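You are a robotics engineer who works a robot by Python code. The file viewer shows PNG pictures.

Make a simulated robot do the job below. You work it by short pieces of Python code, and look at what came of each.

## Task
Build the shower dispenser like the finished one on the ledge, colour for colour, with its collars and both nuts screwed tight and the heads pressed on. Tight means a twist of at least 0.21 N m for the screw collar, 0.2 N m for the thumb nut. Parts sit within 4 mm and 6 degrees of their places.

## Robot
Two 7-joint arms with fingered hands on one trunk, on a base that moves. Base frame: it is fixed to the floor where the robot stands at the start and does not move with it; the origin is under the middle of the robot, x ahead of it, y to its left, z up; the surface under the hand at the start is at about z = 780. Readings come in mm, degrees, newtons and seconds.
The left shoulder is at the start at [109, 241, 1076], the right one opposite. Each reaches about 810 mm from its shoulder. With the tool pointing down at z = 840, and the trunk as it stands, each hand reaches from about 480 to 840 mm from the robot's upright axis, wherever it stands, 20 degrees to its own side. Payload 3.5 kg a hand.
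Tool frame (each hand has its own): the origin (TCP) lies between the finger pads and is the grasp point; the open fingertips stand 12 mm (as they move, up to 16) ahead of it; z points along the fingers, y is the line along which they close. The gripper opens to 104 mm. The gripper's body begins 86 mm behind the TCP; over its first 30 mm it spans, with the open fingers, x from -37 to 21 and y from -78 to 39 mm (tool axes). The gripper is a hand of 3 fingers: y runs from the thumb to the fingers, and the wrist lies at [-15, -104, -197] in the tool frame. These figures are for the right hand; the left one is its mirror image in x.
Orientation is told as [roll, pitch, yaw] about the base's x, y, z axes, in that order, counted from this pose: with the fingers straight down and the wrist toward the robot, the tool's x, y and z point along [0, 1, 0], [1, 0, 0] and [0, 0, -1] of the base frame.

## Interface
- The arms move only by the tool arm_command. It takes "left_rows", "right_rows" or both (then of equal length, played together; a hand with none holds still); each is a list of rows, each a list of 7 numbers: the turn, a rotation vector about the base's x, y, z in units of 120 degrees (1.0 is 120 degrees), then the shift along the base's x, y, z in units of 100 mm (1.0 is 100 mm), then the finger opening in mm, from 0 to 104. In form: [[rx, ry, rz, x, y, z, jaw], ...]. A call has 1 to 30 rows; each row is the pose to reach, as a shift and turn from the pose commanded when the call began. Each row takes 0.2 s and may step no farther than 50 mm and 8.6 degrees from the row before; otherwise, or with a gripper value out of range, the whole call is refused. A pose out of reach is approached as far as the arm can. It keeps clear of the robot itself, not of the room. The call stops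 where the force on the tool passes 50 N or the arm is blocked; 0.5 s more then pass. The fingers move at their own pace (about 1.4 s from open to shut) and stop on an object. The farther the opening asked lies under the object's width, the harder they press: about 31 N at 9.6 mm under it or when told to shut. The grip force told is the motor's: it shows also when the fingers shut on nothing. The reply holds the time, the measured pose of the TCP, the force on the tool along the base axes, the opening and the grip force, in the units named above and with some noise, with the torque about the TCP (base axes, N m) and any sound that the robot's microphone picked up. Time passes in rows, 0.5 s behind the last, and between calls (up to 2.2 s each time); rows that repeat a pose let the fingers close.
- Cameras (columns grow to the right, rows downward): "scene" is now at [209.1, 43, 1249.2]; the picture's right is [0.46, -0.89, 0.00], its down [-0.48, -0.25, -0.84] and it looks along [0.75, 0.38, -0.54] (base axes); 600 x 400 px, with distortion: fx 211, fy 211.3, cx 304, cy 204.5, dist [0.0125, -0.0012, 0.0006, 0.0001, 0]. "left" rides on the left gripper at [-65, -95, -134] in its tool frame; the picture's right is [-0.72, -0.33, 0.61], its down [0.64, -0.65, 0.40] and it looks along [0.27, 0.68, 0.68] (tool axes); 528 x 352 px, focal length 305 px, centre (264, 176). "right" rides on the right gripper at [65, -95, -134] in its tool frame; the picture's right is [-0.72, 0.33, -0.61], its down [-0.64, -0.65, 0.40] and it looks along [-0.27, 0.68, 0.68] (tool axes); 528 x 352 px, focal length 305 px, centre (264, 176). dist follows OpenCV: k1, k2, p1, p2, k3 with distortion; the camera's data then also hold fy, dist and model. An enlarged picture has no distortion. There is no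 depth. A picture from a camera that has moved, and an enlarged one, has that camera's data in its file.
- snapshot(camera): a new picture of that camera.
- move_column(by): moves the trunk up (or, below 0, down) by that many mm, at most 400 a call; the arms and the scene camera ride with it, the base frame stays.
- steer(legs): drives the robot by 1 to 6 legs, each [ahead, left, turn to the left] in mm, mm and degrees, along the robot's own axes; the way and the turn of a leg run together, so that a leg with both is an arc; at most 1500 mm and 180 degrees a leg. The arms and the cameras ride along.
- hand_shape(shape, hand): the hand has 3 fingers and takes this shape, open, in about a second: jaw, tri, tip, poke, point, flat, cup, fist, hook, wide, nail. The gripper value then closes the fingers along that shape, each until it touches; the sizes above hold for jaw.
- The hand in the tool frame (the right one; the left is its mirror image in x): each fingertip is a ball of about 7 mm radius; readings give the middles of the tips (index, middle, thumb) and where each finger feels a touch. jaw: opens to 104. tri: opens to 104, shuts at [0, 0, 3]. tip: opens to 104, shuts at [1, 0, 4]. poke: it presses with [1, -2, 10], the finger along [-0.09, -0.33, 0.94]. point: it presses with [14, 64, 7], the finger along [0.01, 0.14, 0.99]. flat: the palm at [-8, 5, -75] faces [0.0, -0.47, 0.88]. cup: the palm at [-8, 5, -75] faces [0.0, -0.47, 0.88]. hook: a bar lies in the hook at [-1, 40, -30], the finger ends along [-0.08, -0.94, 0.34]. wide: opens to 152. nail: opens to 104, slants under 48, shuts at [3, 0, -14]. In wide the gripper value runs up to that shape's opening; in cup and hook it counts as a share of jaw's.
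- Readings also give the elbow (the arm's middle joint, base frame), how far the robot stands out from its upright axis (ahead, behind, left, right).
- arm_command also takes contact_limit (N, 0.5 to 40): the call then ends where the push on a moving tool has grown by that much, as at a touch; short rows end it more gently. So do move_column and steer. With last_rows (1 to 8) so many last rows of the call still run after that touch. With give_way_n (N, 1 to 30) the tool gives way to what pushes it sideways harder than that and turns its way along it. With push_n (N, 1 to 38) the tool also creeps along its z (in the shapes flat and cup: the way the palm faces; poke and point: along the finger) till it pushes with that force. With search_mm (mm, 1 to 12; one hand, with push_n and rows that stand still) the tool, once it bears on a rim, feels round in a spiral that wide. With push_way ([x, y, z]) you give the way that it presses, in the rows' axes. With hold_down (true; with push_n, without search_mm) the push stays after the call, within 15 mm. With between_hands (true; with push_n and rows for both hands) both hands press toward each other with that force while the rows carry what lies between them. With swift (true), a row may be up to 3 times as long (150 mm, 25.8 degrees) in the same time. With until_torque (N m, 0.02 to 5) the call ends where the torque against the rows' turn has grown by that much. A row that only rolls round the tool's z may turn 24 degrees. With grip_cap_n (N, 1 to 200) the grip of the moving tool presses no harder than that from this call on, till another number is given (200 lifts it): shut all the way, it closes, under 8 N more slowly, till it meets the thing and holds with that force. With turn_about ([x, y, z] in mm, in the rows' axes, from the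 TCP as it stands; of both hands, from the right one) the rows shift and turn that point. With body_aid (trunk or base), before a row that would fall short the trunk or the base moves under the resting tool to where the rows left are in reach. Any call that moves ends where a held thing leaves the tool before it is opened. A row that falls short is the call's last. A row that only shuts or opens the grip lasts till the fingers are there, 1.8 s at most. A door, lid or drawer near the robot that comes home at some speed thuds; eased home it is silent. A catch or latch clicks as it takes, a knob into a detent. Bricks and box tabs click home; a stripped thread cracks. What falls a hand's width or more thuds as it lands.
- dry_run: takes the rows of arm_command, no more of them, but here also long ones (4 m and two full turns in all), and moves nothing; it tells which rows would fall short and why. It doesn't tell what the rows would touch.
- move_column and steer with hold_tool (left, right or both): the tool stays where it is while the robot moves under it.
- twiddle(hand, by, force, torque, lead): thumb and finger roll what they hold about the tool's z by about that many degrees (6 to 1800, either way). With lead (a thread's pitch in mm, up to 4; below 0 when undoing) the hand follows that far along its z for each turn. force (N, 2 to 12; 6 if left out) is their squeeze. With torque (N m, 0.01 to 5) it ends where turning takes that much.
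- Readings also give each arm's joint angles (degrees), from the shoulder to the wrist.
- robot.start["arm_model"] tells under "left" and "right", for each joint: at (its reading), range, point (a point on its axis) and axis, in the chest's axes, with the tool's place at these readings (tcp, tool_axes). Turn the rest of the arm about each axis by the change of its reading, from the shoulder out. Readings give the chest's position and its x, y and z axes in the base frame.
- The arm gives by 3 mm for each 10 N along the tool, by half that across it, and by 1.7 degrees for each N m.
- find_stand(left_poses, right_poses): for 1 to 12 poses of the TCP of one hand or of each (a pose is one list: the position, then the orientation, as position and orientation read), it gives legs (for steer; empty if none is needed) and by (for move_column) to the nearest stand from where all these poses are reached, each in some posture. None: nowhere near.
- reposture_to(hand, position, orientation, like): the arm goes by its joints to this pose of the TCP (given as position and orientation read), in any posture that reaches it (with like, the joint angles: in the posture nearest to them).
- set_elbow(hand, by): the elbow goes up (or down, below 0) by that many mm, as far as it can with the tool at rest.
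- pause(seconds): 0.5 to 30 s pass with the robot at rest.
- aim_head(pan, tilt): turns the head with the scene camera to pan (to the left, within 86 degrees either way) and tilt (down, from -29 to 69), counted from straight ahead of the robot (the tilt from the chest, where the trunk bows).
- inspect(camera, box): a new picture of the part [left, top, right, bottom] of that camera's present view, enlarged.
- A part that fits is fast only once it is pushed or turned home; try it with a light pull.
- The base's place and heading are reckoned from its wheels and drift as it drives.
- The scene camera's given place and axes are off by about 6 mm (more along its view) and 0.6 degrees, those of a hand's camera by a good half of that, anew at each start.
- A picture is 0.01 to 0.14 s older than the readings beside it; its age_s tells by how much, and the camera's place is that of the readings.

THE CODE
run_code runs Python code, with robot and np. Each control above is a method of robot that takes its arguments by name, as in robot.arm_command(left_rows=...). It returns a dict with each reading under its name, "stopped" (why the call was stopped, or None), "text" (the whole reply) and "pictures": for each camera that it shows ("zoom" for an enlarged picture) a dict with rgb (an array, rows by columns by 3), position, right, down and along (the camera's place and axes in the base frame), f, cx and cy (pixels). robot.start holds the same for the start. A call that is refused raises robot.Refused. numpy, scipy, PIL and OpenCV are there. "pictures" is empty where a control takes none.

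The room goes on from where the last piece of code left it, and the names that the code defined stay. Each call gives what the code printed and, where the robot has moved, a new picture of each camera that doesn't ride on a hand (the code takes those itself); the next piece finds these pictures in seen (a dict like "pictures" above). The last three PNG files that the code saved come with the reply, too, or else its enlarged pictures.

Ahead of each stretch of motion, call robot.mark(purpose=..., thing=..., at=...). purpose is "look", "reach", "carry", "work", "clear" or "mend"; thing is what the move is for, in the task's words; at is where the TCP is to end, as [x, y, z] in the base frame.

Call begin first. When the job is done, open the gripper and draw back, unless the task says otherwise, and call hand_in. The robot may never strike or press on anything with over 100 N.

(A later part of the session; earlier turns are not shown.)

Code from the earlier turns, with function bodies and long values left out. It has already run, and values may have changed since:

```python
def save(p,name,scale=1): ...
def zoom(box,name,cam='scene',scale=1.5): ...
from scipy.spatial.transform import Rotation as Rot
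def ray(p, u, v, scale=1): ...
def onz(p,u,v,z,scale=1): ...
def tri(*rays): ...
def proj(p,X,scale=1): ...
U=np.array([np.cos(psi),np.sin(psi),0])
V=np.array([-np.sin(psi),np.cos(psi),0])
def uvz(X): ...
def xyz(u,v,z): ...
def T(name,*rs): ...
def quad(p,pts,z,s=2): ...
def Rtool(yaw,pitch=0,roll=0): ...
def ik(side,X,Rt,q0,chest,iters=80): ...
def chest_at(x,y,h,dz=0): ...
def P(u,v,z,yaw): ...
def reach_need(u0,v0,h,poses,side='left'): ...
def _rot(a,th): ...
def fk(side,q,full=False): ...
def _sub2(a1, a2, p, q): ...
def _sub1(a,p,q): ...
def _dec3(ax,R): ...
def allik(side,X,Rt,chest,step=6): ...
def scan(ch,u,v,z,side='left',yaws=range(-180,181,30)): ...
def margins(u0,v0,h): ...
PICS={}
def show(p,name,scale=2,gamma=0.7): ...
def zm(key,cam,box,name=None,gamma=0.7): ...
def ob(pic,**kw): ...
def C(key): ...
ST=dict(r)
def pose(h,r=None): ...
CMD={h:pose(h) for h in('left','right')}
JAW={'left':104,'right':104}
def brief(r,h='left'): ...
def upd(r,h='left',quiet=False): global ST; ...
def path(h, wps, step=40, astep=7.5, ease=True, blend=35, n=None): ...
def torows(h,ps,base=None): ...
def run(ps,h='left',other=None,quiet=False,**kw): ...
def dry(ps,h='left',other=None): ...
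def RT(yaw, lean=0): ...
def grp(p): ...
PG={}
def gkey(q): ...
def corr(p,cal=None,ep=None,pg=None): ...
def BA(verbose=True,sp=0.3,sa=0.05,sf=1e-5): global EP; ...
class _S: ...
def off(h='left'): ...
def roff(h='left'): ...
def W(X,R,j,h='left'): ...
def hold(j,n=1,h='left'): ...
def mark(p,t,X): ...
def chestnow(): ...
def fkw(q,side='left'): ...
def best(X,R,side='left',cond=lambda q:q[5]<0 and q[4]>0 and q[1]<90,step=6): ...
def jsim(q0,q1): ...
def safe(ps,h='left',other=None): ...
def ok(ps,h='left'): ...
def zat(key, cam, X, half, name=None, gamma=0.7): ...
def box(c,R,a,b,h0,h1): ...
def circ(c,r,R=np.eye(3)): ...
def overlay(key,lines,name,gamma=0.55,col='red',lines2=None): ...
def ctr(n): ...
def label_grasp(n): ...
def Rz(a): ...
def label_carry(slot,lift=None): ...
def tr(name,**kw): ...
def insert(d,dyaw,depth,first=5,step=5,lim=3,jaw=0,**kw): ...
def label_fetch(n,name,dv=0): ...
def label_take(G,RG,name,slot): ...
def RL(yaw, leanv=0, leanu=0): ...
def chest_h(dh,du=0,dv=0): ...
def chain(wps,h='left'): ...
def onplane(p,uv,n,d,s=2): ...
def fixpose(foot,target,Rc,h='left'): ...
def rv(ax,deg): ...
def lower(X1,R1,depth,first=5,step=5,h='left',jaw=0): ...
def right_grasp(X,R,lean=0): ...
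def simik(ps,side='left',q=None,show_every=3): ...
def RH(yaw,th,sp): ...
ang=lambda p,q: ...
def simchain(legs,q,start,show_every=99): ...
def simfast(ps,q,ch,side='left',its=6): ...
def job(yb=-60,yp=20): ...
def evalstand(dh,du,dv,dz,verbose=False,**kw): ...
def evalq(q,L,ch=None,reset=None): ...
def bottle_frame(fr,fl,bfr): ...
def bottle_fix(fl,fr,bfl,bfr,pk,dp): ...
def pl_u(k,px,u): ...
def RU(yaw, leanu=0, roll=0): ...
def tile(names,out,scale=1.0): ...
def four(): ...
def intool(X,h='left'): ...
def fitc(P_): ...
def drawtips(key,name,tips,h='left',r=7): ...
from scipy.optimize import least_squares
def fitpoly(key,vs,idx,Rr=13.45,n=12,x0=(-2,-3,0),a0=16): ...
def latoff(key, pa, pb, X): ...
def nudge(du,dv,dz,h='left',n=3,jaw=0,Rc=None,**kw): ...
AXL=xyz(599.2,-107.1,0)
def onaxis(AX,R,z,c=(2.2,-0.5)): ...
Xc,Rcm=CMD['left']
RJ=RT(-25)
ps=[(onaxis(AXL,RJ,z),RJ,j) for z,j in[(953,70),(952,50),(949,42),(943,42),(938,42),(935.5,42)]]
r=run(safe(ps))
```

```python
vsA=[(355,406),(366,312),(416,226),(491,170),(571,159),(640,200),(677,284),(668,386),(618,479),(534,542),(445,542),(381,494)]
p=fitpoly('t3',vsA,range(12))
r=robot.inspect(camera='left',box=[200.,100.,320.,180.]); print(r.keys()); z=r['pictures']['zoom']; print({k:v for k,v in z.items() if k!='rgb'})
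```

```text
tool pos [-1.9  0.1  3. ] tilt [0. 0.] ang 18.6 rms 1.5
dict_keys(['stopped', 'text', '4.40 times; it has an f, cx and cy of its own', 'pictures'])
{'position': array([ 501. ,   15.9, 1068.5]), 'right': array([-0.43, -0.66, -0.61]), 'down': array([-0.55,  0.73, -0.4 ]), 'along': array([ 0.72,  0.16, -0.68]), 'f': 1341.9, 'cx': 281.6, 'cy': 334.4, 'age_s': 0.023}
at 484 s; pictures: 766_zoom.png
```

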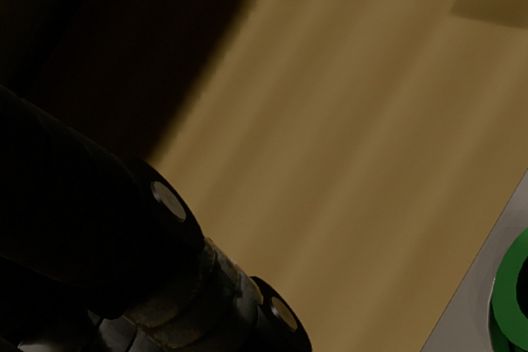

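```python
acc=[]
for i in range(2):
    upd(robot.pause(seconds=0.5),quiet=True); Xm,Rm=pose('left')
    for k in range(2):
        p=zm('_','left',None); c=corr(p,pg={kk:0*vv for kk,vv in PG.items()}) if False else corr(p)
        acc.append(np.r_[Rm.T@(c['position']-Xm),Rm.T@c['right'],Rm.T@c['down'],Rm.T@c['along']])
acc=np.array(acc); print(acc[:,:3].round(2)); TC=acc.mean(0); print(TC.round(3), uvz(Xm))
def CT(key):
    q=dict(PICS[key]); q.update(position=TC[:3].copy(),right=TC[3:6],down=TC[6:9],along=TC[9:12]); return q
def fitT(key,vs,idx,Rr=13.45,n=12,x0=(0,0,0),a0=16,tilt=True):
    c=CT(key)
    def res(p):
        Rn=Rot.from_rotvec([p[3],p[4],0]).as_matrix(); a=p[5]+np.radians(360/n)*np.array(idx)
        Pt=np.array(p[:3])+(Rn@np.c_[Rr*np.cos(a),Rr*np.sin(a),0*a].T).T
        return (proj(c,Pt,2)-np.array(vs)).ravel()
    s=least_squares(res,[*x0,0,0,np.radians(a0)]); print('tool pos',s.x[:3].round(1),'tilt',np.degrees(s.x[3:5]).round(1),'ang',np.degrees(s.x[5]).round(1),'rms',np.sqrt(np.mean(s.fun**2)).round(1)); return s.x
def onT(key,px,z):
    c=CT(key); o,d=ray(c,*px,2); return o+d*(z-o[2])/d[2]
pA=fitT('t3',vsA,range(12))
```

```text
[[ -63.77  -98.83 -137.51]
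 [ -63.77  -98.83 -137.51]
 [ -63.53  -98.83 -137.62]
 [ -63.53  -98.83 -137.62]]
[ -63.65  -98.83 -137.56   -0.72   -0.33    0.61    0.64   -0.65    0.41    0.26    0.68    0.68] [ 600.55 -106.12  935.7 ]
tool pos [-1.9 -0.1  2.7] tilt [0.1 0.1] ang 18.6 rms 1.5
at 487 s; pictures: scene
```

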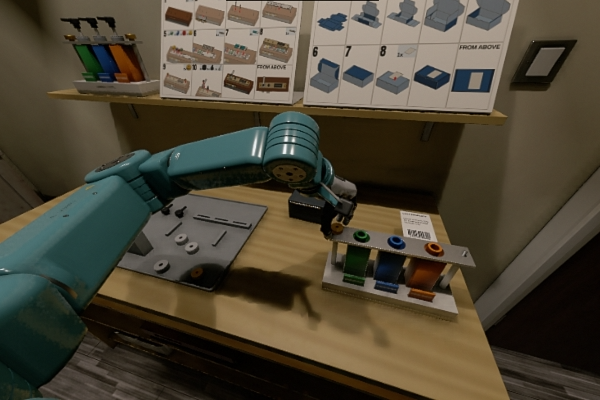

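```python
CMD['left']=(pose('left')[0],RJ); X1=CMD['left'][0]+RJ@np.array([-3.6,0,2.3])
r=run(safe([(CMD['left'][0]*0.4+X1*0.6,RJ,38),(X1,RJ,34),(X1,RJ,34)]),quiet=True)
r=run(hold(0,1),grip_cap_n=25)
print(ST['left_fingertips'])
zat('t3','left',xyz(597,-108.3,934),35,'z3.png',0.5)
zat('t2','right',xyz(597,-108.3,936),25,'z2.png',0.6)
```

```text
t 491.5 left uvz [ 598.3 -109.5  932.8] rpy [0.0, 0.1, -8.7] F [ 0.3 -0.9  0.4] M [ 0.01 -0.   -0.02] gap 21.3 grip 24.6 stop: None
    left_mean force: [0.73, -0.6, 0.5]
    left_touch: [[-3.6, 12.2, 3.8], [8.9, 11.9, 2.5], [-0.9, -12.6, 1.3]]
    right_mean force: [0.18, -0.01, -0.01]
    left joints allow a turn about the tool's z of: [210.0, -140.0]
[[-6.3, 16.3, 3.4], [10.5, 16.5, 2.7], [0.6, -17.7, 2.4]]
at 492 s; pictures: scene, z3.png, z2.png
```

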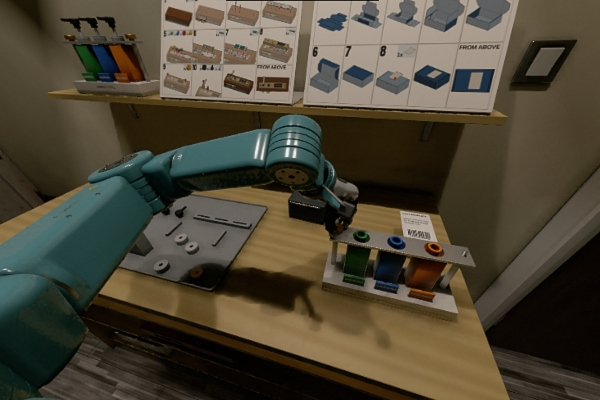

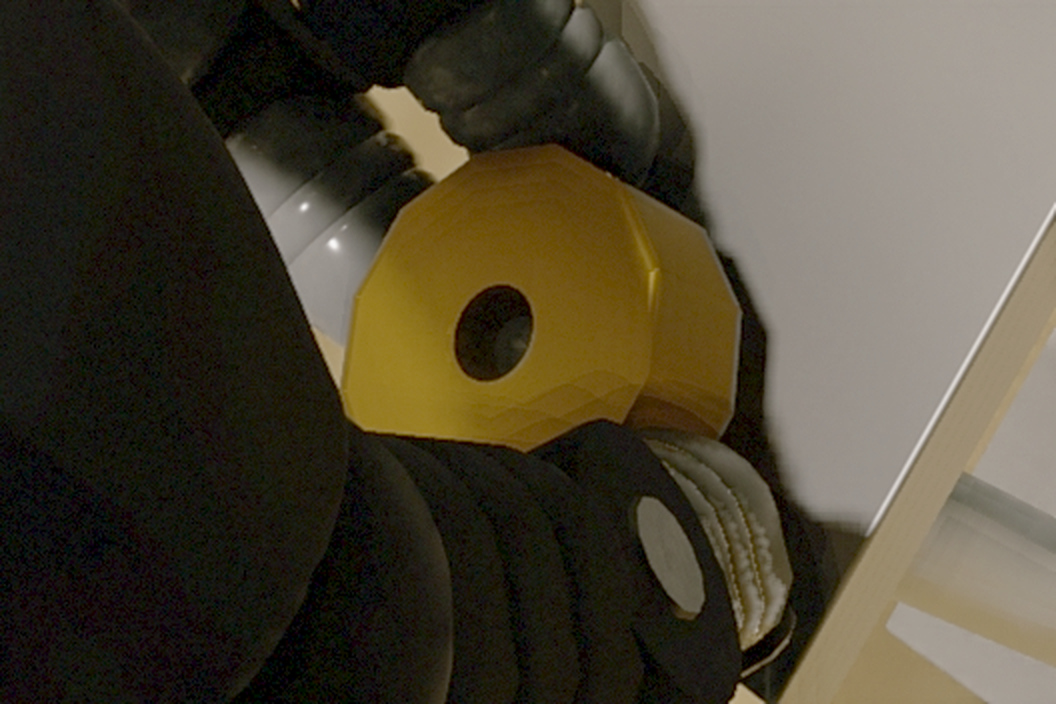

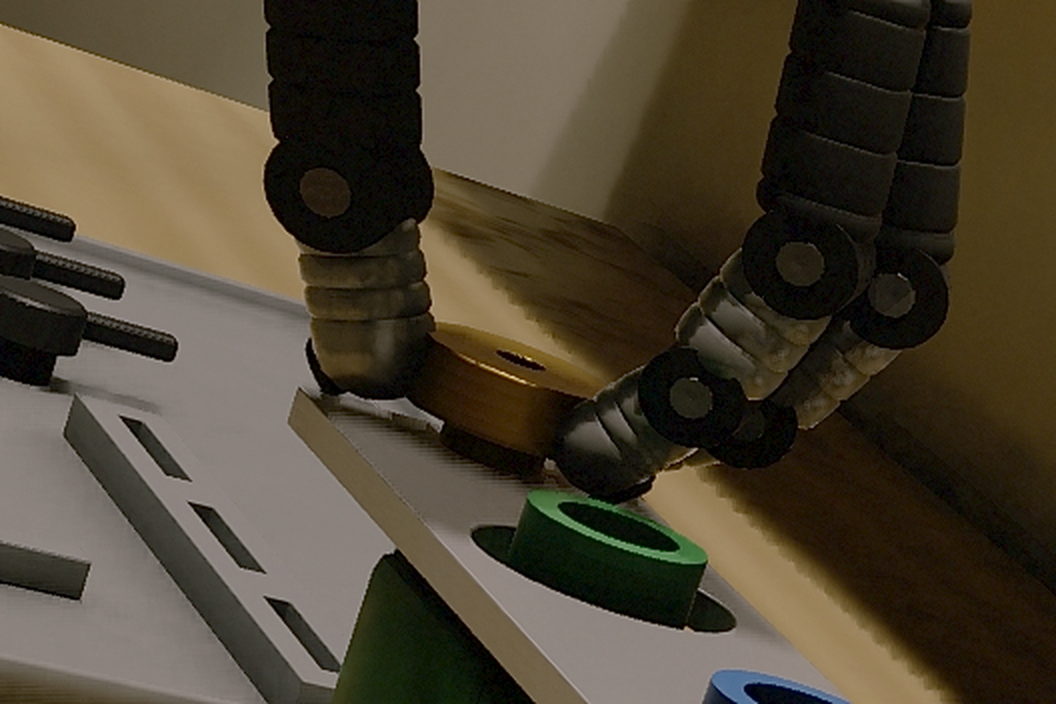

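```python
def turn(c,deg,stepdeg=2.5,lead=1.25,h='left',jaw=0,**kw):
    Xc,Rcm=CMD[h]; A_=Xc+Rcm@np.array([c[0],c[1],0.]); n=int(round(abs(deg)/stepdeg)); ps=[]
    for k in range(1,n+1):
        a=deg*k/n; Rr_=Rz(-a); ps.append((A_+Rr_@(Xc-A_)-np.array([0,0,lead*a/360]),Rr_@Rcm,jaw))
    return run(safe(ps,h),h,**kw)
mark('work','thumb nut',pose('left')[0])
r=turn((2.3,0.2),50,until_torque=0.27)
print(ST['left_fingertips'])
zat('t3','left',xyz(597,-108.3,934),35,'z3.png',0.5)
zat('t2','right',xyz(597,-108.3,936),25,'z2.png',0.6)
```

```text
t 498.7 left uvz [ 594.6 -110.7  932.9] rpy [-0.4, 0.0, -58.3] F [-6.6 -3.1  0.2] M [-0.04 -0.01  0.23] gap 17.4 grip 24.7 stop: None
    left_touch: [[-4.5, 8.1, 3.0], [9.0, 13.3, 1.8], [0.0, -13.0, 1.8]]
    left joints allow a turn about the tool's z of: [160.0, -190.0]
[[-7.0, 12.1, 3.2], [10.5, 16.5, 2.7], [-2.1, -15.3, 2.1]]
at 500 s; pictures: scene, z3.png, z2.png
```

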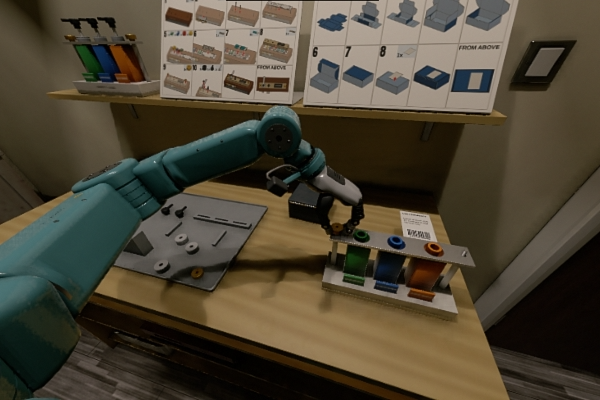

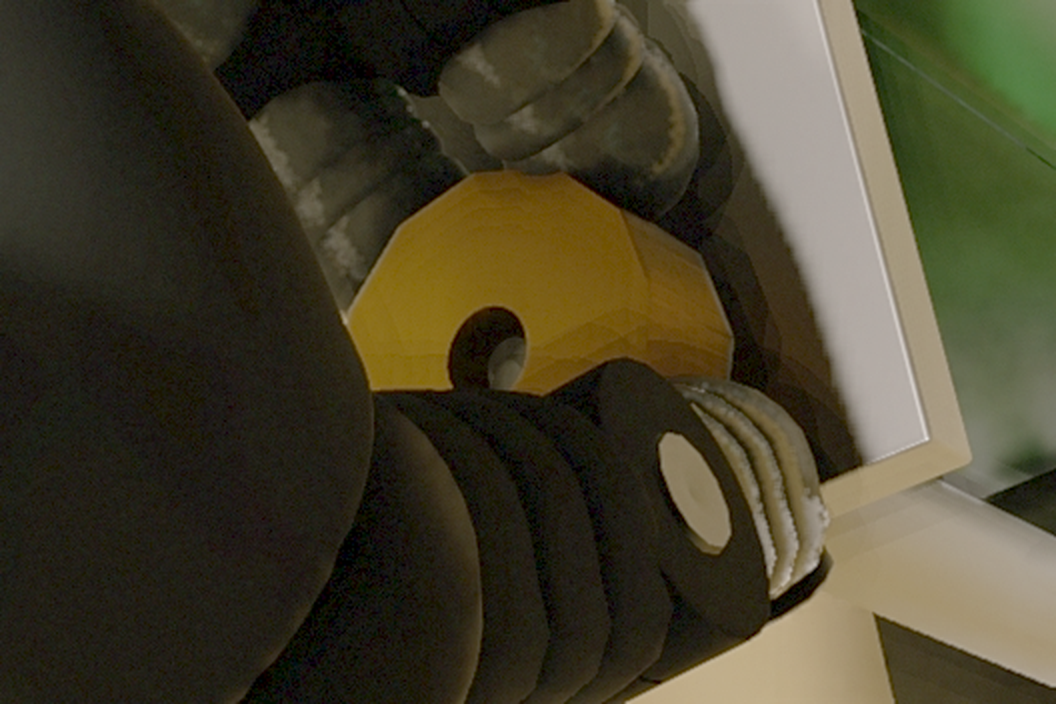

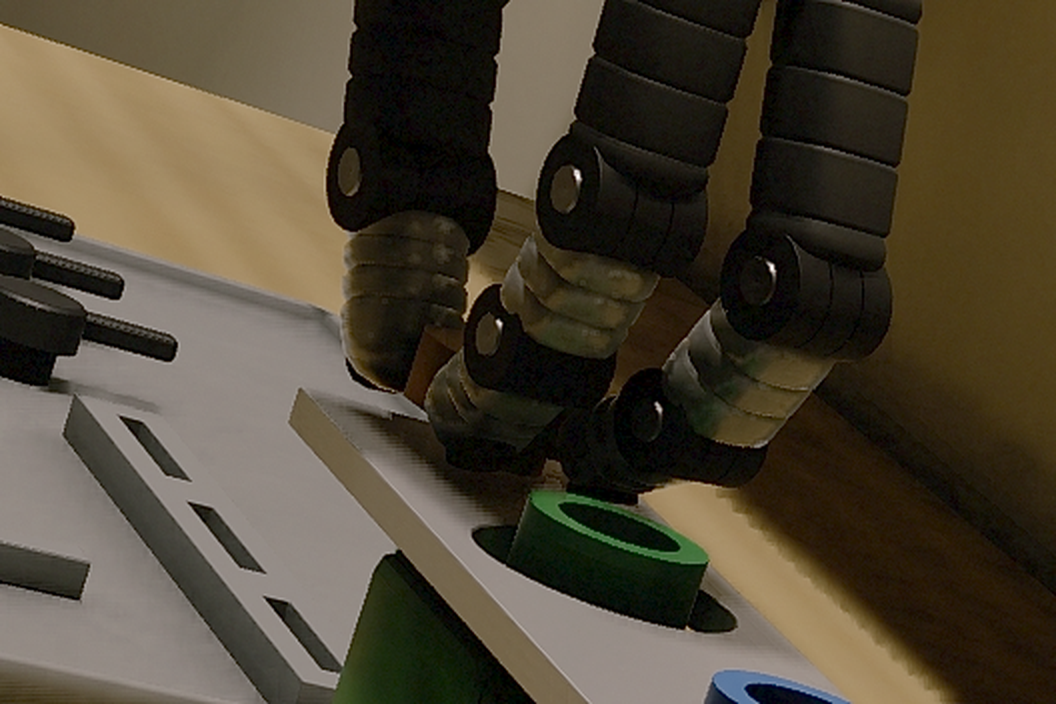

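```python
p=fitT('t3',[(346,317),(397,232),(475,174),(562,174),(621,210)],range(5),a0=45)
print(onT('t3',(487,353),0.0))
Ms=[]
for i in range(3):
    upd(robot.pause(seconds=0.5),quiet=True); Ms.append(np.r_[uvz(ST['left_moment']),uvz(ST['left_force'])])
print(np.array(Ms).round(2)); print(ST['text'])
```

```text
tool pos [ 3.5 -4.4 -4.2] tilt [3.6 2.4] ang 49.3 rms 2.7
[ 5.23 -1.31  0.  ]
[[-0.04  0.01  0.22 -6.36 -1.79  0.7 ]
 [-0.03 -0.04  0.27 -6.75 -3.13 -0.5 ]
 [-0.05 -0.01  0.25 -7.66 -1.61  0.1 ]]
time: 503.4
left_position: [600.2, 61.9, 932.8]
left_orientation: [-0.4, 0.0, -58.3]
left_force: [-6.9, -3.7, 0.1]
left_mean force: [-6.75, -3.46, -0.14]
left_moment: [-0.05, -0.02, 0.25]
left_finger_gap: 17.6
left_gripper_force: 24.6
left_shape: jaw
left_fingertips: [[-6.4, 12.5, 2.6], [11.3, 17.2, 4.1], [0.9, -15.3, 1.8]]
left_touch: [[-3.4, 9.3, 3.3], [10.4, 14.3, 4.1], [2.3, -11.8, 1.9]]
left_joint angles: [92.5, 50.9, -63.7, 110.1, 90.8, -71.4, -3.0]
left_elbow: [386.0, 361.5, 1040.4]
right_position: [667.7, -397.3, 977.2]
right_orientation: [22.7, -32.9, 55.4]
right_force: [0.1, -0.2, 0.5]
right_mean force: [-0.1, -0.22, -0.08]
right_moment: [0.03, 0.01, -0.01]
right_finger_gap: 95.3
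right_gripper_force: 0.1
right_shape: jaw
right_fingertips: [[6.2, 58.0, 3.4], [-11.1, 59.5, 3.6], [-0.5, -58.9, 2.4]]
right_joint angles: [75.2, 60.8, -43.8, 71.4, 138.0, -75.5, -50.4]
right_elbow: [363.3, -592.5, 1012.0]
trunk travel left (down, up): [-173.0, 581.0]
robot x, y, heading: [83.8, -108.1, 1.9]
stands out: [629.0, 240.0, 531.0, 575.0]
chest position: [174.0, -107.3, 1080.0]
chest axes: [[0.9676, 0.0332, -0.2505], [-0.0342, 0.9994, 0.0003], [0.2503, 0.0082, 0.9681]]
head pan, tilt: [29.9, 36.9]
at 504 s; pictures: scene
```

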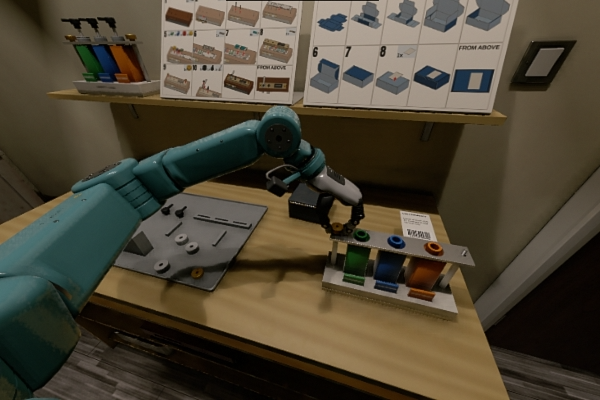

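```python
def fitA(key,vs,idx,c0,Rr=13.45,a0=45):
    c=CT(key)
    def res(p):
        a=p[3]+np.radians(30)*np.array(idx); Pt=np.array(p[:3])+np.c_[Rr*np.cos(a),Rr*np.sin(a),0*a]
        return np.r_[(proj(c,Pt,2)-np.array(vs)).ravel(),(proj(c,np.array(p[:3]),2)[0]-np.array(c0))*2]
    s=least_squares(res,[2,0,0,np.radians(a0)]); print('tool pos',s.x[:3].round(1),'ang',np.degrees(s.x[3]).round(1),'rms',np.sqrt(np.mean(s.fun**2)).round(1)); return s.x
fitA('t3',[(346,317),(397,232),(475,174),(562,174),(621,210)],range(5),(487,353))
r=turn((3.0,-1.0),12,stepdeg=1.5,until_torque=0.07,grip_cap_n=31)
def meanM(n=3):
    Ms=[]
    for i in range(n):
        upd(robot.pause(seconds=0.5),quiet=True); Ms.append(np.r_[uvz(ST['left_moment']),uvz(ST['left_force'])])
    print('M,F',np.mean(Ms,0).round(3),np.array(Ms)[:,2].round(2)); return np.mean(Ms,0)
meanM(2); print(ST['left_fingertips'])
zat('t3','left',xyz(597,-108.3,934),35,'z3.png',0.5)
```

```text
tool pos [ 4.8 -2.2 -0.9] ang 49.6 rms 4.2
t 507.9 left uvz [ 589.1 -112.1  934.2] rpy [-0.5, -0.4, -71.3] F [-6.9 -2.3  0.6] M [-0.04 -0.01 -0.1 ] gap 3.4 grip 31.1 stop: stopped in row 8 (left hand): the held thing left the tool; the commanded pose is now the measured one
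    left joints allow a turn about the tool's z of: [150.0, -200.0]
    stopped in row 8 (left hand): the held thing left the tool; the commanded pose is now the measured one
M,F [-0.02  0.01 -0.07 -8.14 -2.88  2.3 ] [-0.07 -0.08]
[[-5.5, -4.0, 0.2], [9.0, 8.8, 3.6], [3.3, 4.1, -1.7]]
at 509 s; pictures: scene, z3.png
```

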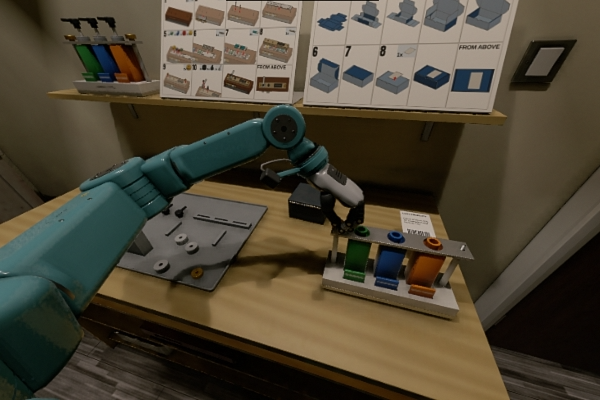

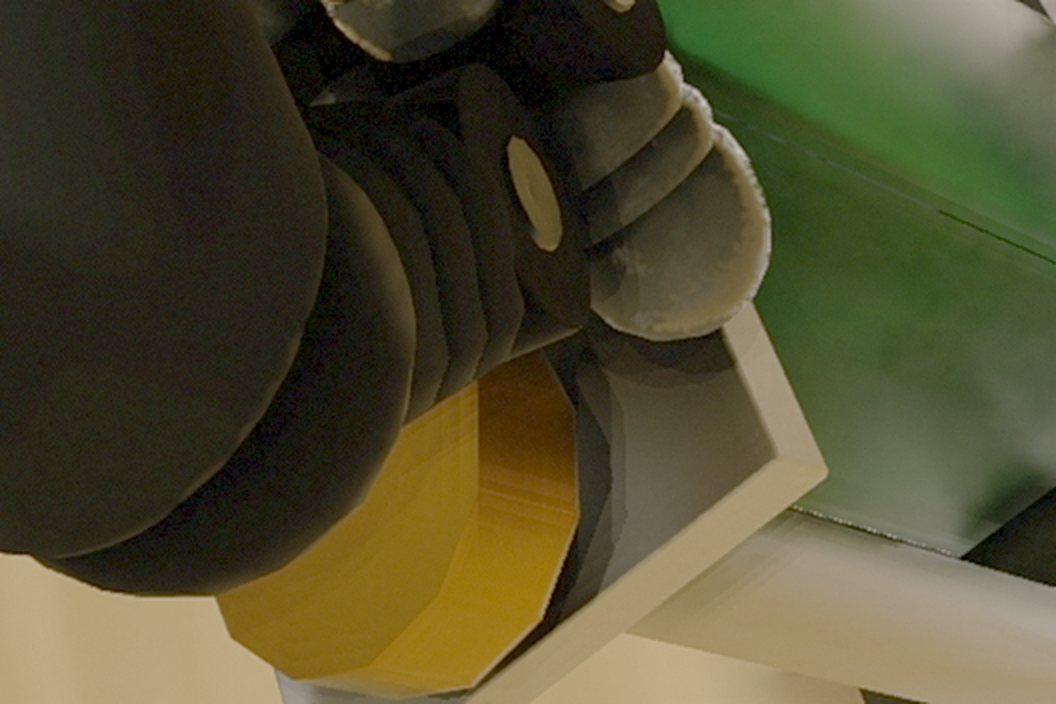

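```python
zat('t','scene',xyz(600,-227,870),170,'z1.png',0.6)
zat('t2','right',xyz(600,-200,880),150,'z2.png',0.6)
```

```text
at 512 s; pictures: z1.png, z2.png
```

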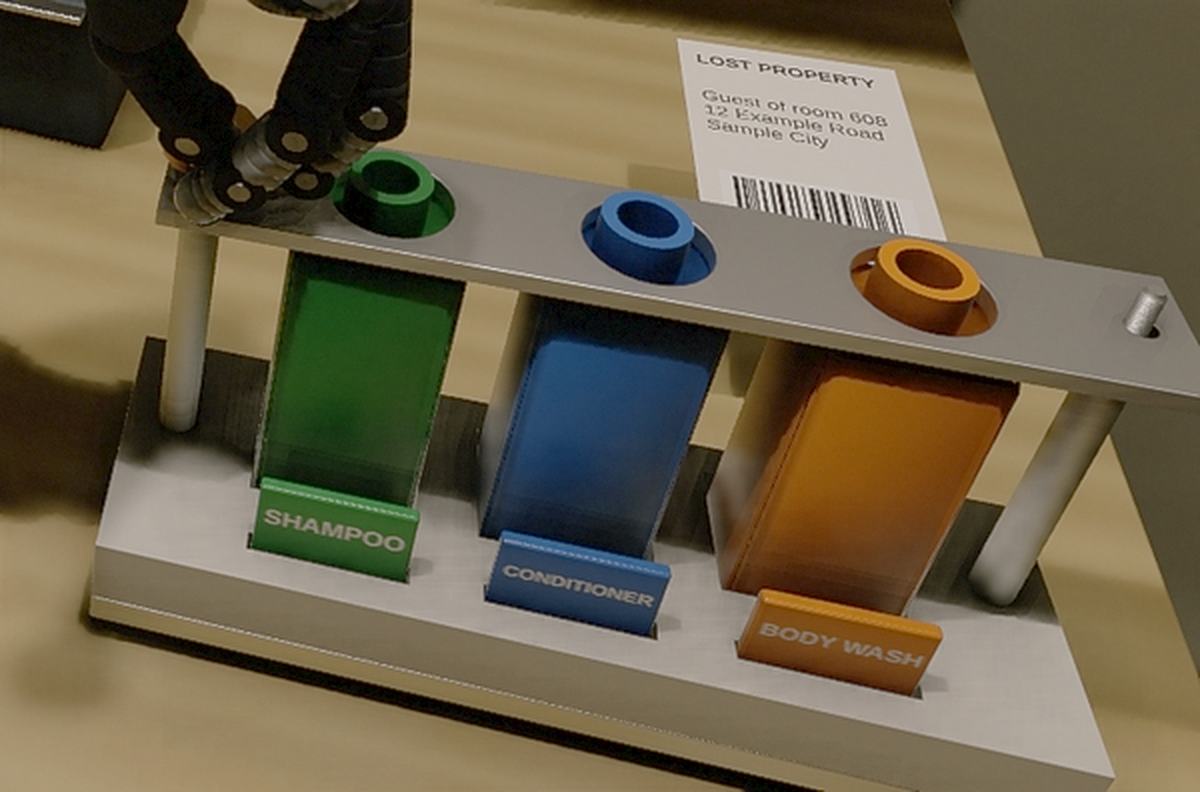

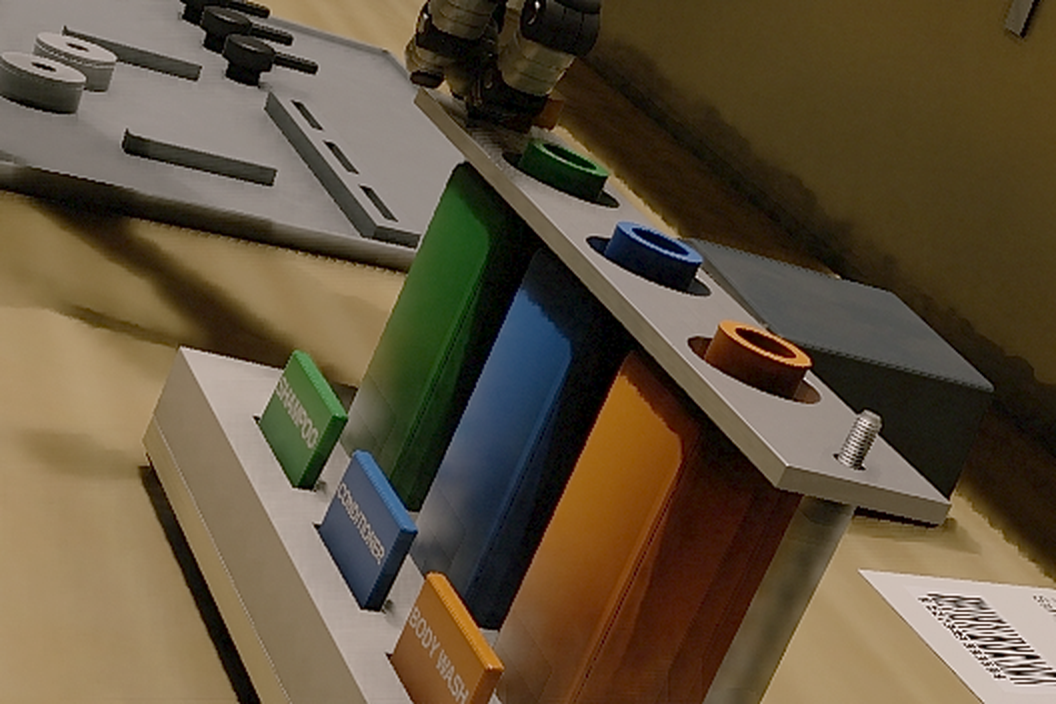

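```python
Xc,Rcm=CMD['left']
mark('mend','dispenser',Xc-16*U+[0,0,18])
ps=[(Xc-d*U-0.2*d*V,Rcm,0) for d in (1.5,3,4.5,6,7.5,9,10.5,12,14,16)]
r=run(safe(ps))
zat('t','scene',xyz(600,-227,870),170,'z1.png',0.6)
zat('t2','right',xyz(597,-108.3,936),25,'z2.png',0.6)
zat('t3','left',xyz(597,-108.3,934),45,'z3.png',0.5)
```

```text
t 514.9 left uvz [ 577.8 -114.   934.1] rpy [-0.3, -0.4, -70.9] F [ 0.3 -1.3 -1.6] M [-0.03  0.02  0.03] gap 0.9 grip 27.5 stop: None
    left joints allow a turn about the tool's z of: [150.0, -200.0]
at 517 s; pictures: scene, z1.png, z2.png, z3.png
```

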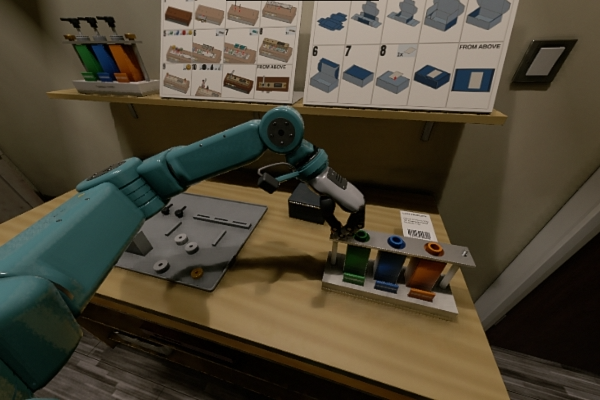

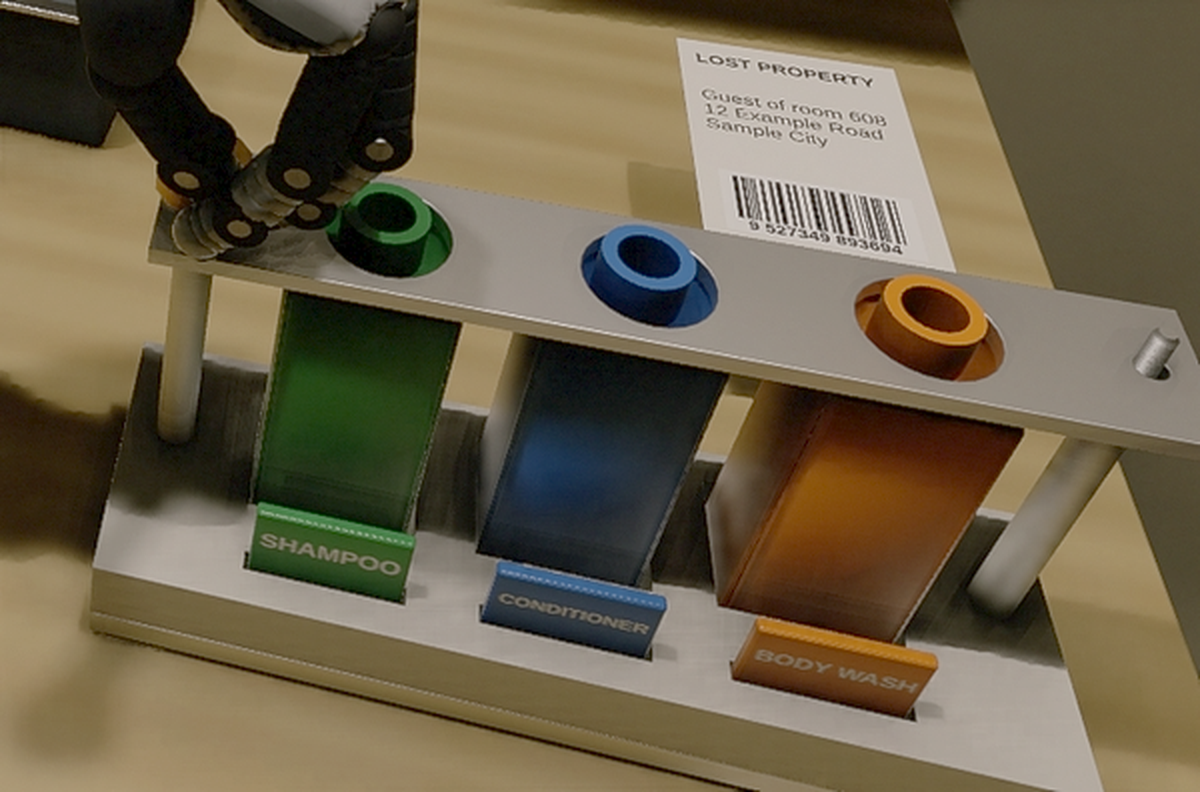

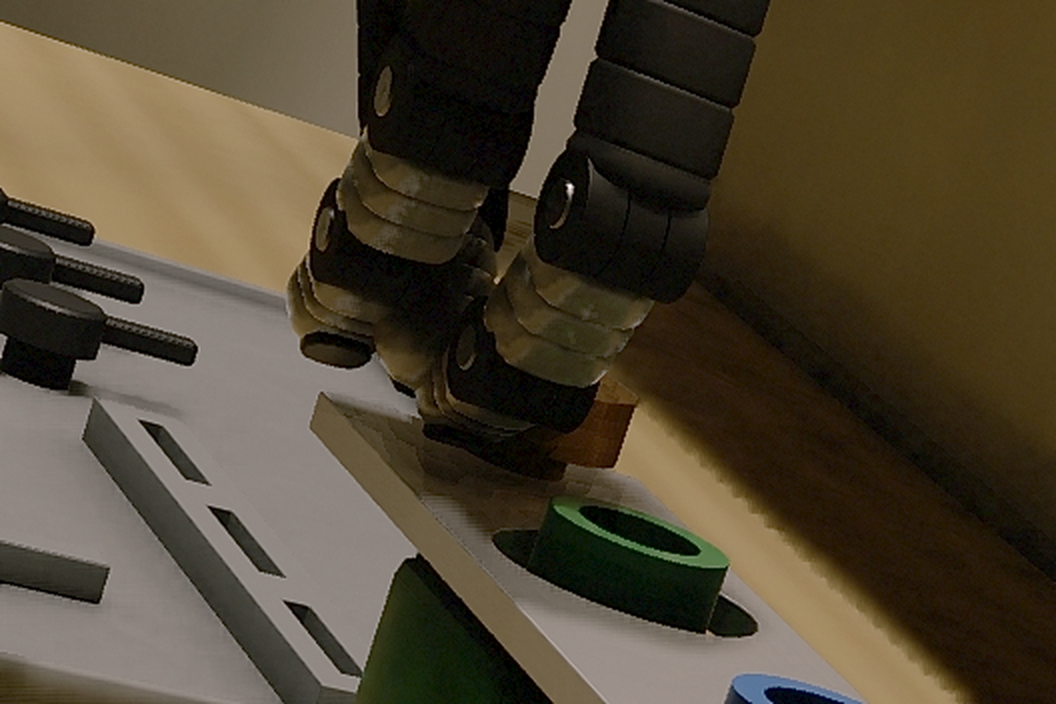

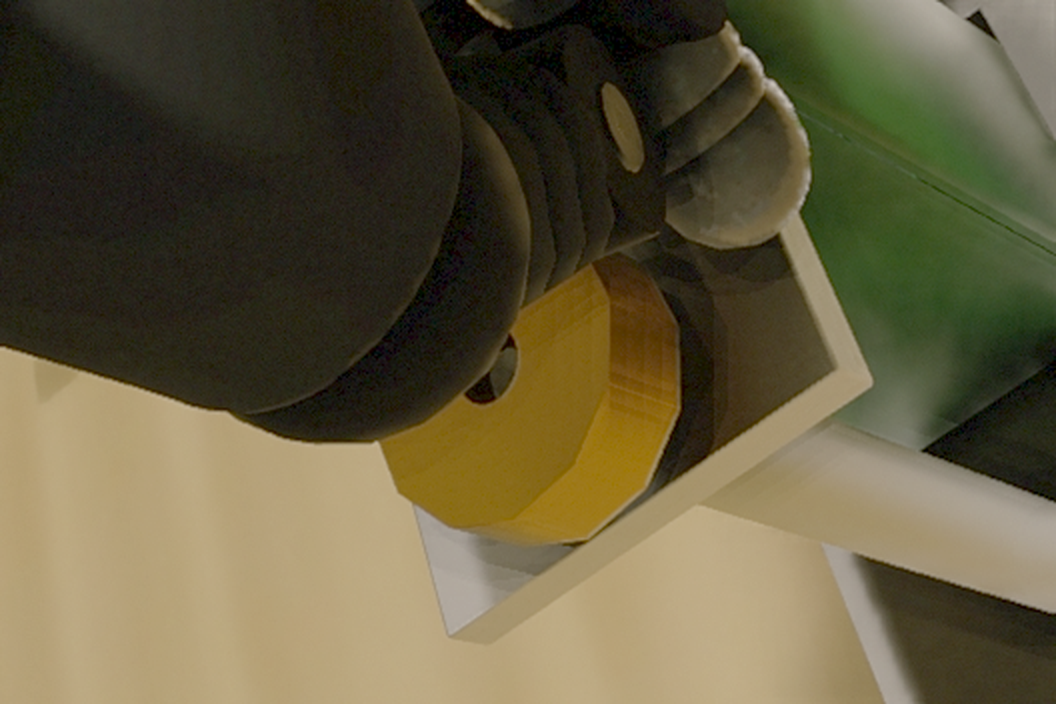

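```python
p=fitT('t3',[(609,304),(608,385),(572,465),(513,519),(451,529),(400,492)],range(6),x0=(15,-8,0),a0=195)
yaw=ST['left_orientation'][2]-16.3
print('nut angle (clockwise, table) now',(np.degrees(p[5])-yaw)%30,'before 2nd',(49.6+58.3+16.3)%30,'before 1st',(18.6+8.6+16.3)%30)
```

```text
tool pos [24.2 -5.7  3.6] tilt [1.8 0.4] ang 190.2 rms 0.9
nut angle (clockwise, table) now 7.433379882290069 before 2nd 4.200000000000003 before 1st 13.5
at 517 s; pictures: none, as the robot has not moved
```

```python
zat('t','scene',xyz(510,230,790),90,'z1.png',0.6)
for yaw in (-60,-80,-100):
    ps=path('left',[(xyz(572,-100,965),CMD['left'][1],20),(xyz(520,130,920),RT(yaw),40),(xyz(497,206,835),RT(yaw),40),(xyz(497,206,798),RT(yaw),40)],step=40,blend=25)
    print(yaw,robot.dry_run(left_rows=torows('left',ps))['text'][:120]); simik(ps,show_every=5)
```

```text
-60 every row is in reach
left fingertips at the last pose, as now bent (base frame): [[416.0, 340.0, 799.0], [435.0, 341.0,
0 [ 94.  51. -63. 109. 100. -74. -16.] elbow [ 474.  236. 1048.] wrist [ 585.   -2. 1144.] err 0
5 [ 86.  89. -59. 127. 108. -64. -18.] elbow [ 322.  362. 1079.] wrist [ 512.  163. 1131.] err 0
10 [ 82. 114. -84. 122. 120. -46. -53.] elbow [ 203.  378. 1113.] wrist [ 459.  300. 1030.] err 0
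12 [ 81. 112. -91. 120. 120. -41. -57.] elbow [ 213.  379. 1107.] wrist [458. 304. 995.] err 0
-80 every row is in reach
left fingertips at the last pose, as now bent (base frame): [[416.0, 342.0, 799.0], [434.0, 337.0,
0 [ 94.  51. -63. 109. 100. -74. -16.] elbow [ 474.  236. 1048.] wrist [ 585.   -2. 1144.] err 0
5 [ 85.  85. -58. 121. 116. -70. -34.] elbow [ 340.  355. 1072.] wrist [ 537.  166. 1131.] err 0
10 [ 77. 108. -79. 114. 129. -58. -74.] elbow [ 236.  378. 1109.] wrist [ 495.  307. 1030.] err 0
12 [ 76. 106. -84. 112. 129. -53. -79.] elbow [ 244.  378. 1104.] wrist [494. 312. 995.] err 0
-100 every row is in reach
left fingertips at the last pose, as now bent (base frame): [[417.0, 344.0, 799.0], [432.0, 333.0,
0 [ 94.  51. -63. 109. 100. -74. -16.] elbow [ 474.  236. 1048.] wrist [ 585.   -2. 1144.] err 0
5 [ 84.  81. -56. 115. 120. -78. -48.] elbow [ 361.  344. 1064.] wrist [ 563.  162. 1131.] err 0
10 [ 73. 101. -72. 108. 130. -72. -90.] elbow [ 270.  375. 1098.] wrist [ 531.  302. 1030.] err 0
12 [ 70. 100. -76. 106. 130. -67. -94.] elbow [ 277.  374. 1093.] wrist [530. 306. 995.] err 0
at 520 s; pictures: scene, z1.png
```

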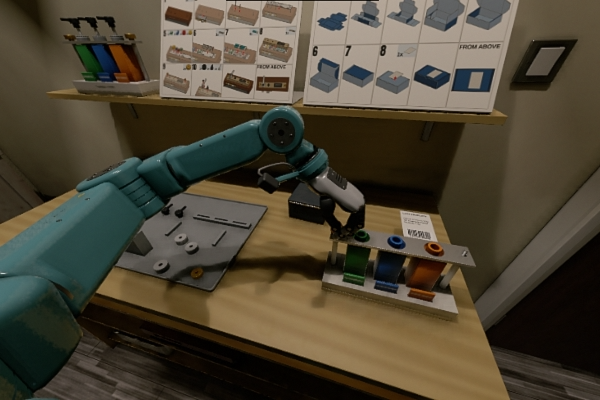

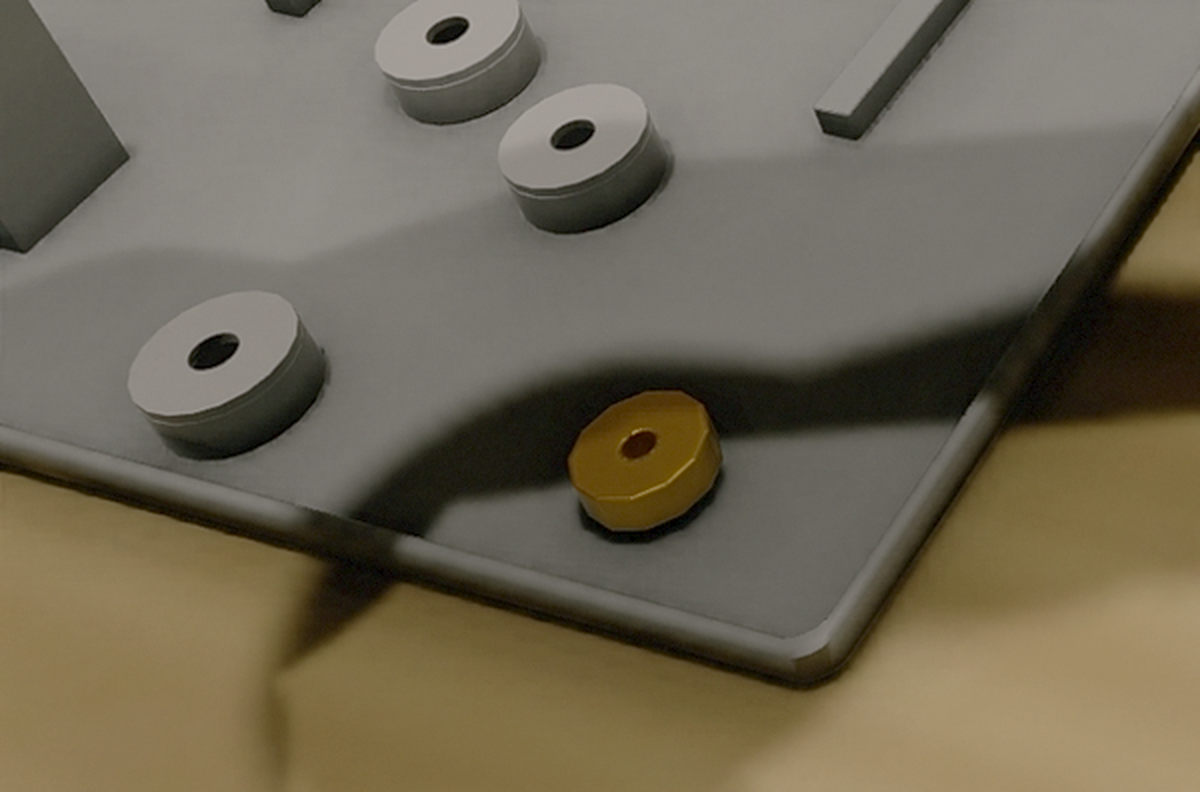

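```python
vs=[(567,461),(583,428),(612,404),(645,391),(680,392),(706,407),(711,432),(698,460),(669,484),(633,498),(598,499),(573,485)]
P_=np.array([uvz(onz(C('t'),*p,799.8,2)) for p in vs]); c=P_.mean(0); print(c, np.linalg.norm((P_-c)[:,:2],axis=1).round(1), (np.degrees(np.arctan2(*(P_-c)[:,[1,0]].T))%30).round(0))
print(ST['left_joint angles'],ST['left_elbow'])
```

```text
[497.1 205.8 799.8] [13.8 14.  13.9 13.7 13.1 13.5 13.8 13.9 13.4 13.  13.1 13.5] [ 2. 29.  1.  4.  2. 27. 28.  0.  2.  2.  1.  0.]
[92.9, 49.8, -63.7, 108.6, 98.6, -72.8, -15.9] [393.9, 355.9, 1040.3]
at 520 s; pictures: none, as the robot has not moved
```

```python
RN2=RT(-74.5)
w=[(xyz(572,-100,965),CMD['left'][1]),(xyz(520,130,920),RN2),(xyz(497,206,835),RN2),(xyz(497,206,798),RN2),(xyz(500,200,850),RN2),(xyz(560,0,965),RT(-60)),(xyz(600,-345,965),RT(-40)),(xyz(600,-345,934),RT(-40)),(xyz(600,-345,934),RT(-120))]
chain(w)
w[-3:]=[(xyz(600,-345,965),RT(-15)),(xyz(600,-345,934),RT(-15)),(xyz(600,-345,934),RT(-100))]; chain(w)
```

```text
every row is in reach
every row is in reach
at 522 s; pictures: scene
```

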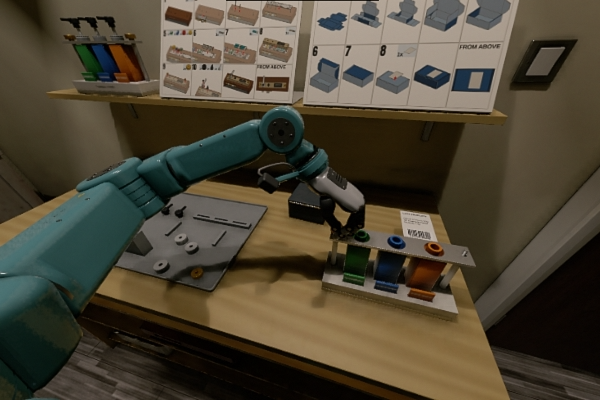

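```python
Xc,Rcm=CMD['left']
N2=xyz(497.1,205.9,798.3)+RN2@np.array([0.0,1.0,0])
mark('reach','thumb nut',N2)
ps=path('left',[(Xc+[0,0,28]-3*U,Rcm,0),(xyz(525,110,930),RN2,50),(N2+[0,0,62],RN2,60),(N2+[0,0,38],RN2,60)],step=38,blend=20)
r=run(safe(ps))
upd(robot.hand_shape(shape='tip',hand='left')); JAW['left']=104
print(ST['left_joint angles'])
zat('t3','left',xyz(497.1,205.9,795),35,'z3.png',0.6)
```

```text
t 525.4 left uvz [498.9 206.9 835.4] rpy [0.4, 0.2, -58.0] F [ 0.5  0.2 -0.1] M [0.02 0.02 0.01] gap 58.9 grip 0.0 stop: None
    left joints allow a turn about the tool's z of: [150.0, -40.0]
t 526.3 left uvz [498.9 206.9 835.4] rpy [0.4, 0.2, -58.0] F [-0.4 -0.6 -0.3] M [ 0.03 -0.03  0.  ] gap 99.4 grip 0.0 stop: None
[80.5, 109.6, -81.3, 115.5, 126.8, -55.5, -69.6]
at 526 s; pictures: scene, z3.png
```

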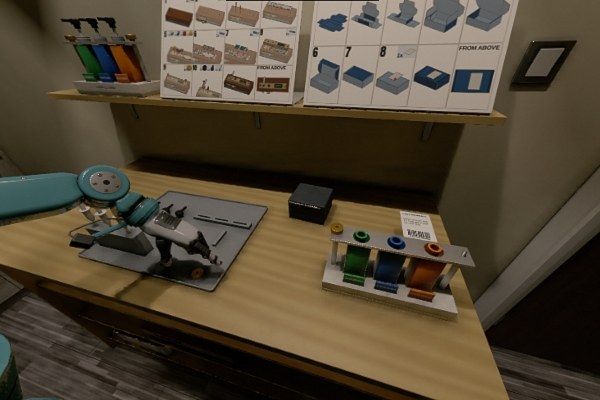

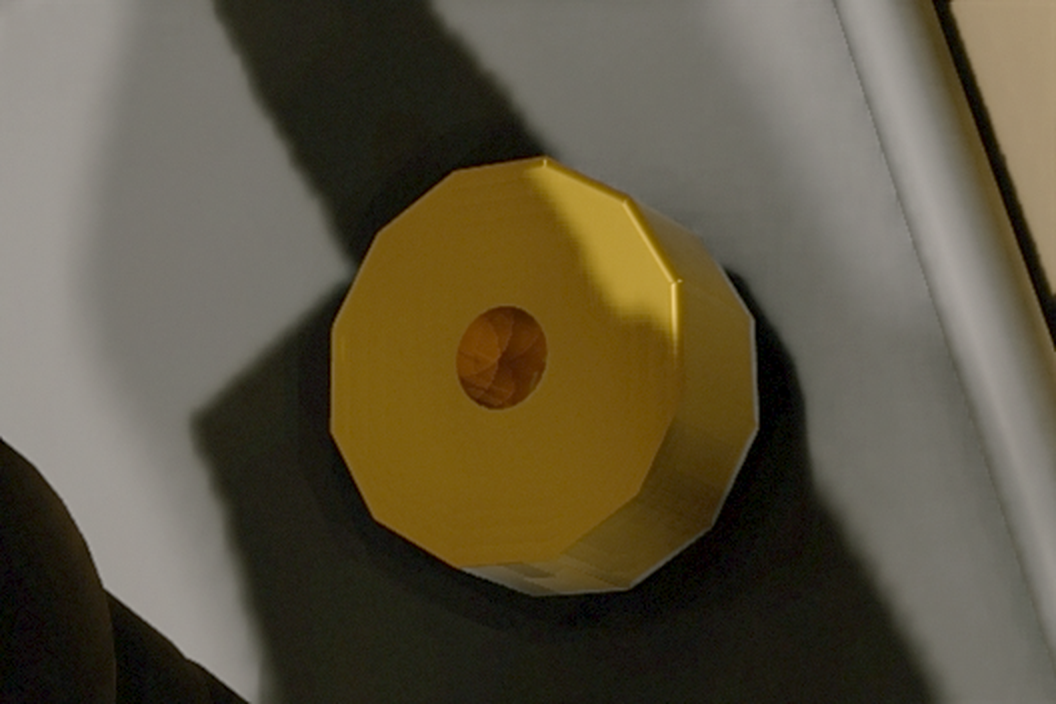

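```python
vs=[(331,427),(333,325),(379,232),(456,171),(547,158),(628,197),(679,282),(679,389),(639,492),(556,559),(458,567),(373,517)]
p=fitT('t3',vs,range(12),x0=(0,0,36))
Rm=pose('left')[1]; d=Rm@(p[:3]-np.array([0.2,-0.8,-1.0])); d[2]=-(pose('left')[0][2]-798.3); print(uvz(d))
Xc=CMD['left'][0]; N2c=Xc+d; RN2=Rz(-(np.degrees(p[5])-15))@RN2
ps=[(N2c+[0,0,33],RN2,70),(N2c+[0,0,26],RN2,48),(N2c+[0,0,16],RN2,40),(N2c+[0,0,8],RN2,40),(N2c+[0,0,2.5],RN2,40),(N2c,RN2,40)]
r=run(safe(ps))
print(ST['left_fingertips'])
zat('t3','left',xyz(497.1,205.9,797),30,'z3.png',0.5)
```

```text
tool pos [-2.7 -1.5 38.4] tilt [-0.9 -0.8] ang 14.7 rms 2.0
[ -2.78   0.04 -37.1 ]
t 530.1 left uvz [498.5 207.6 798.5] rpy [0.4, 0.1, -57.5] F [ 0.2 -0.5 -0.4] M [-0.02  0.03  0.02] gap 39.4 grip 0.1 stop: None
    left joints allow a turn about the tool's z of: [150.0, -30.0]
[[-1.0, 26.7, 4.4], [9.1, -4.7, -46.6], [-0.8, -28.0, 3.5]]
at 530 s; pictures: scene, z3.png
```

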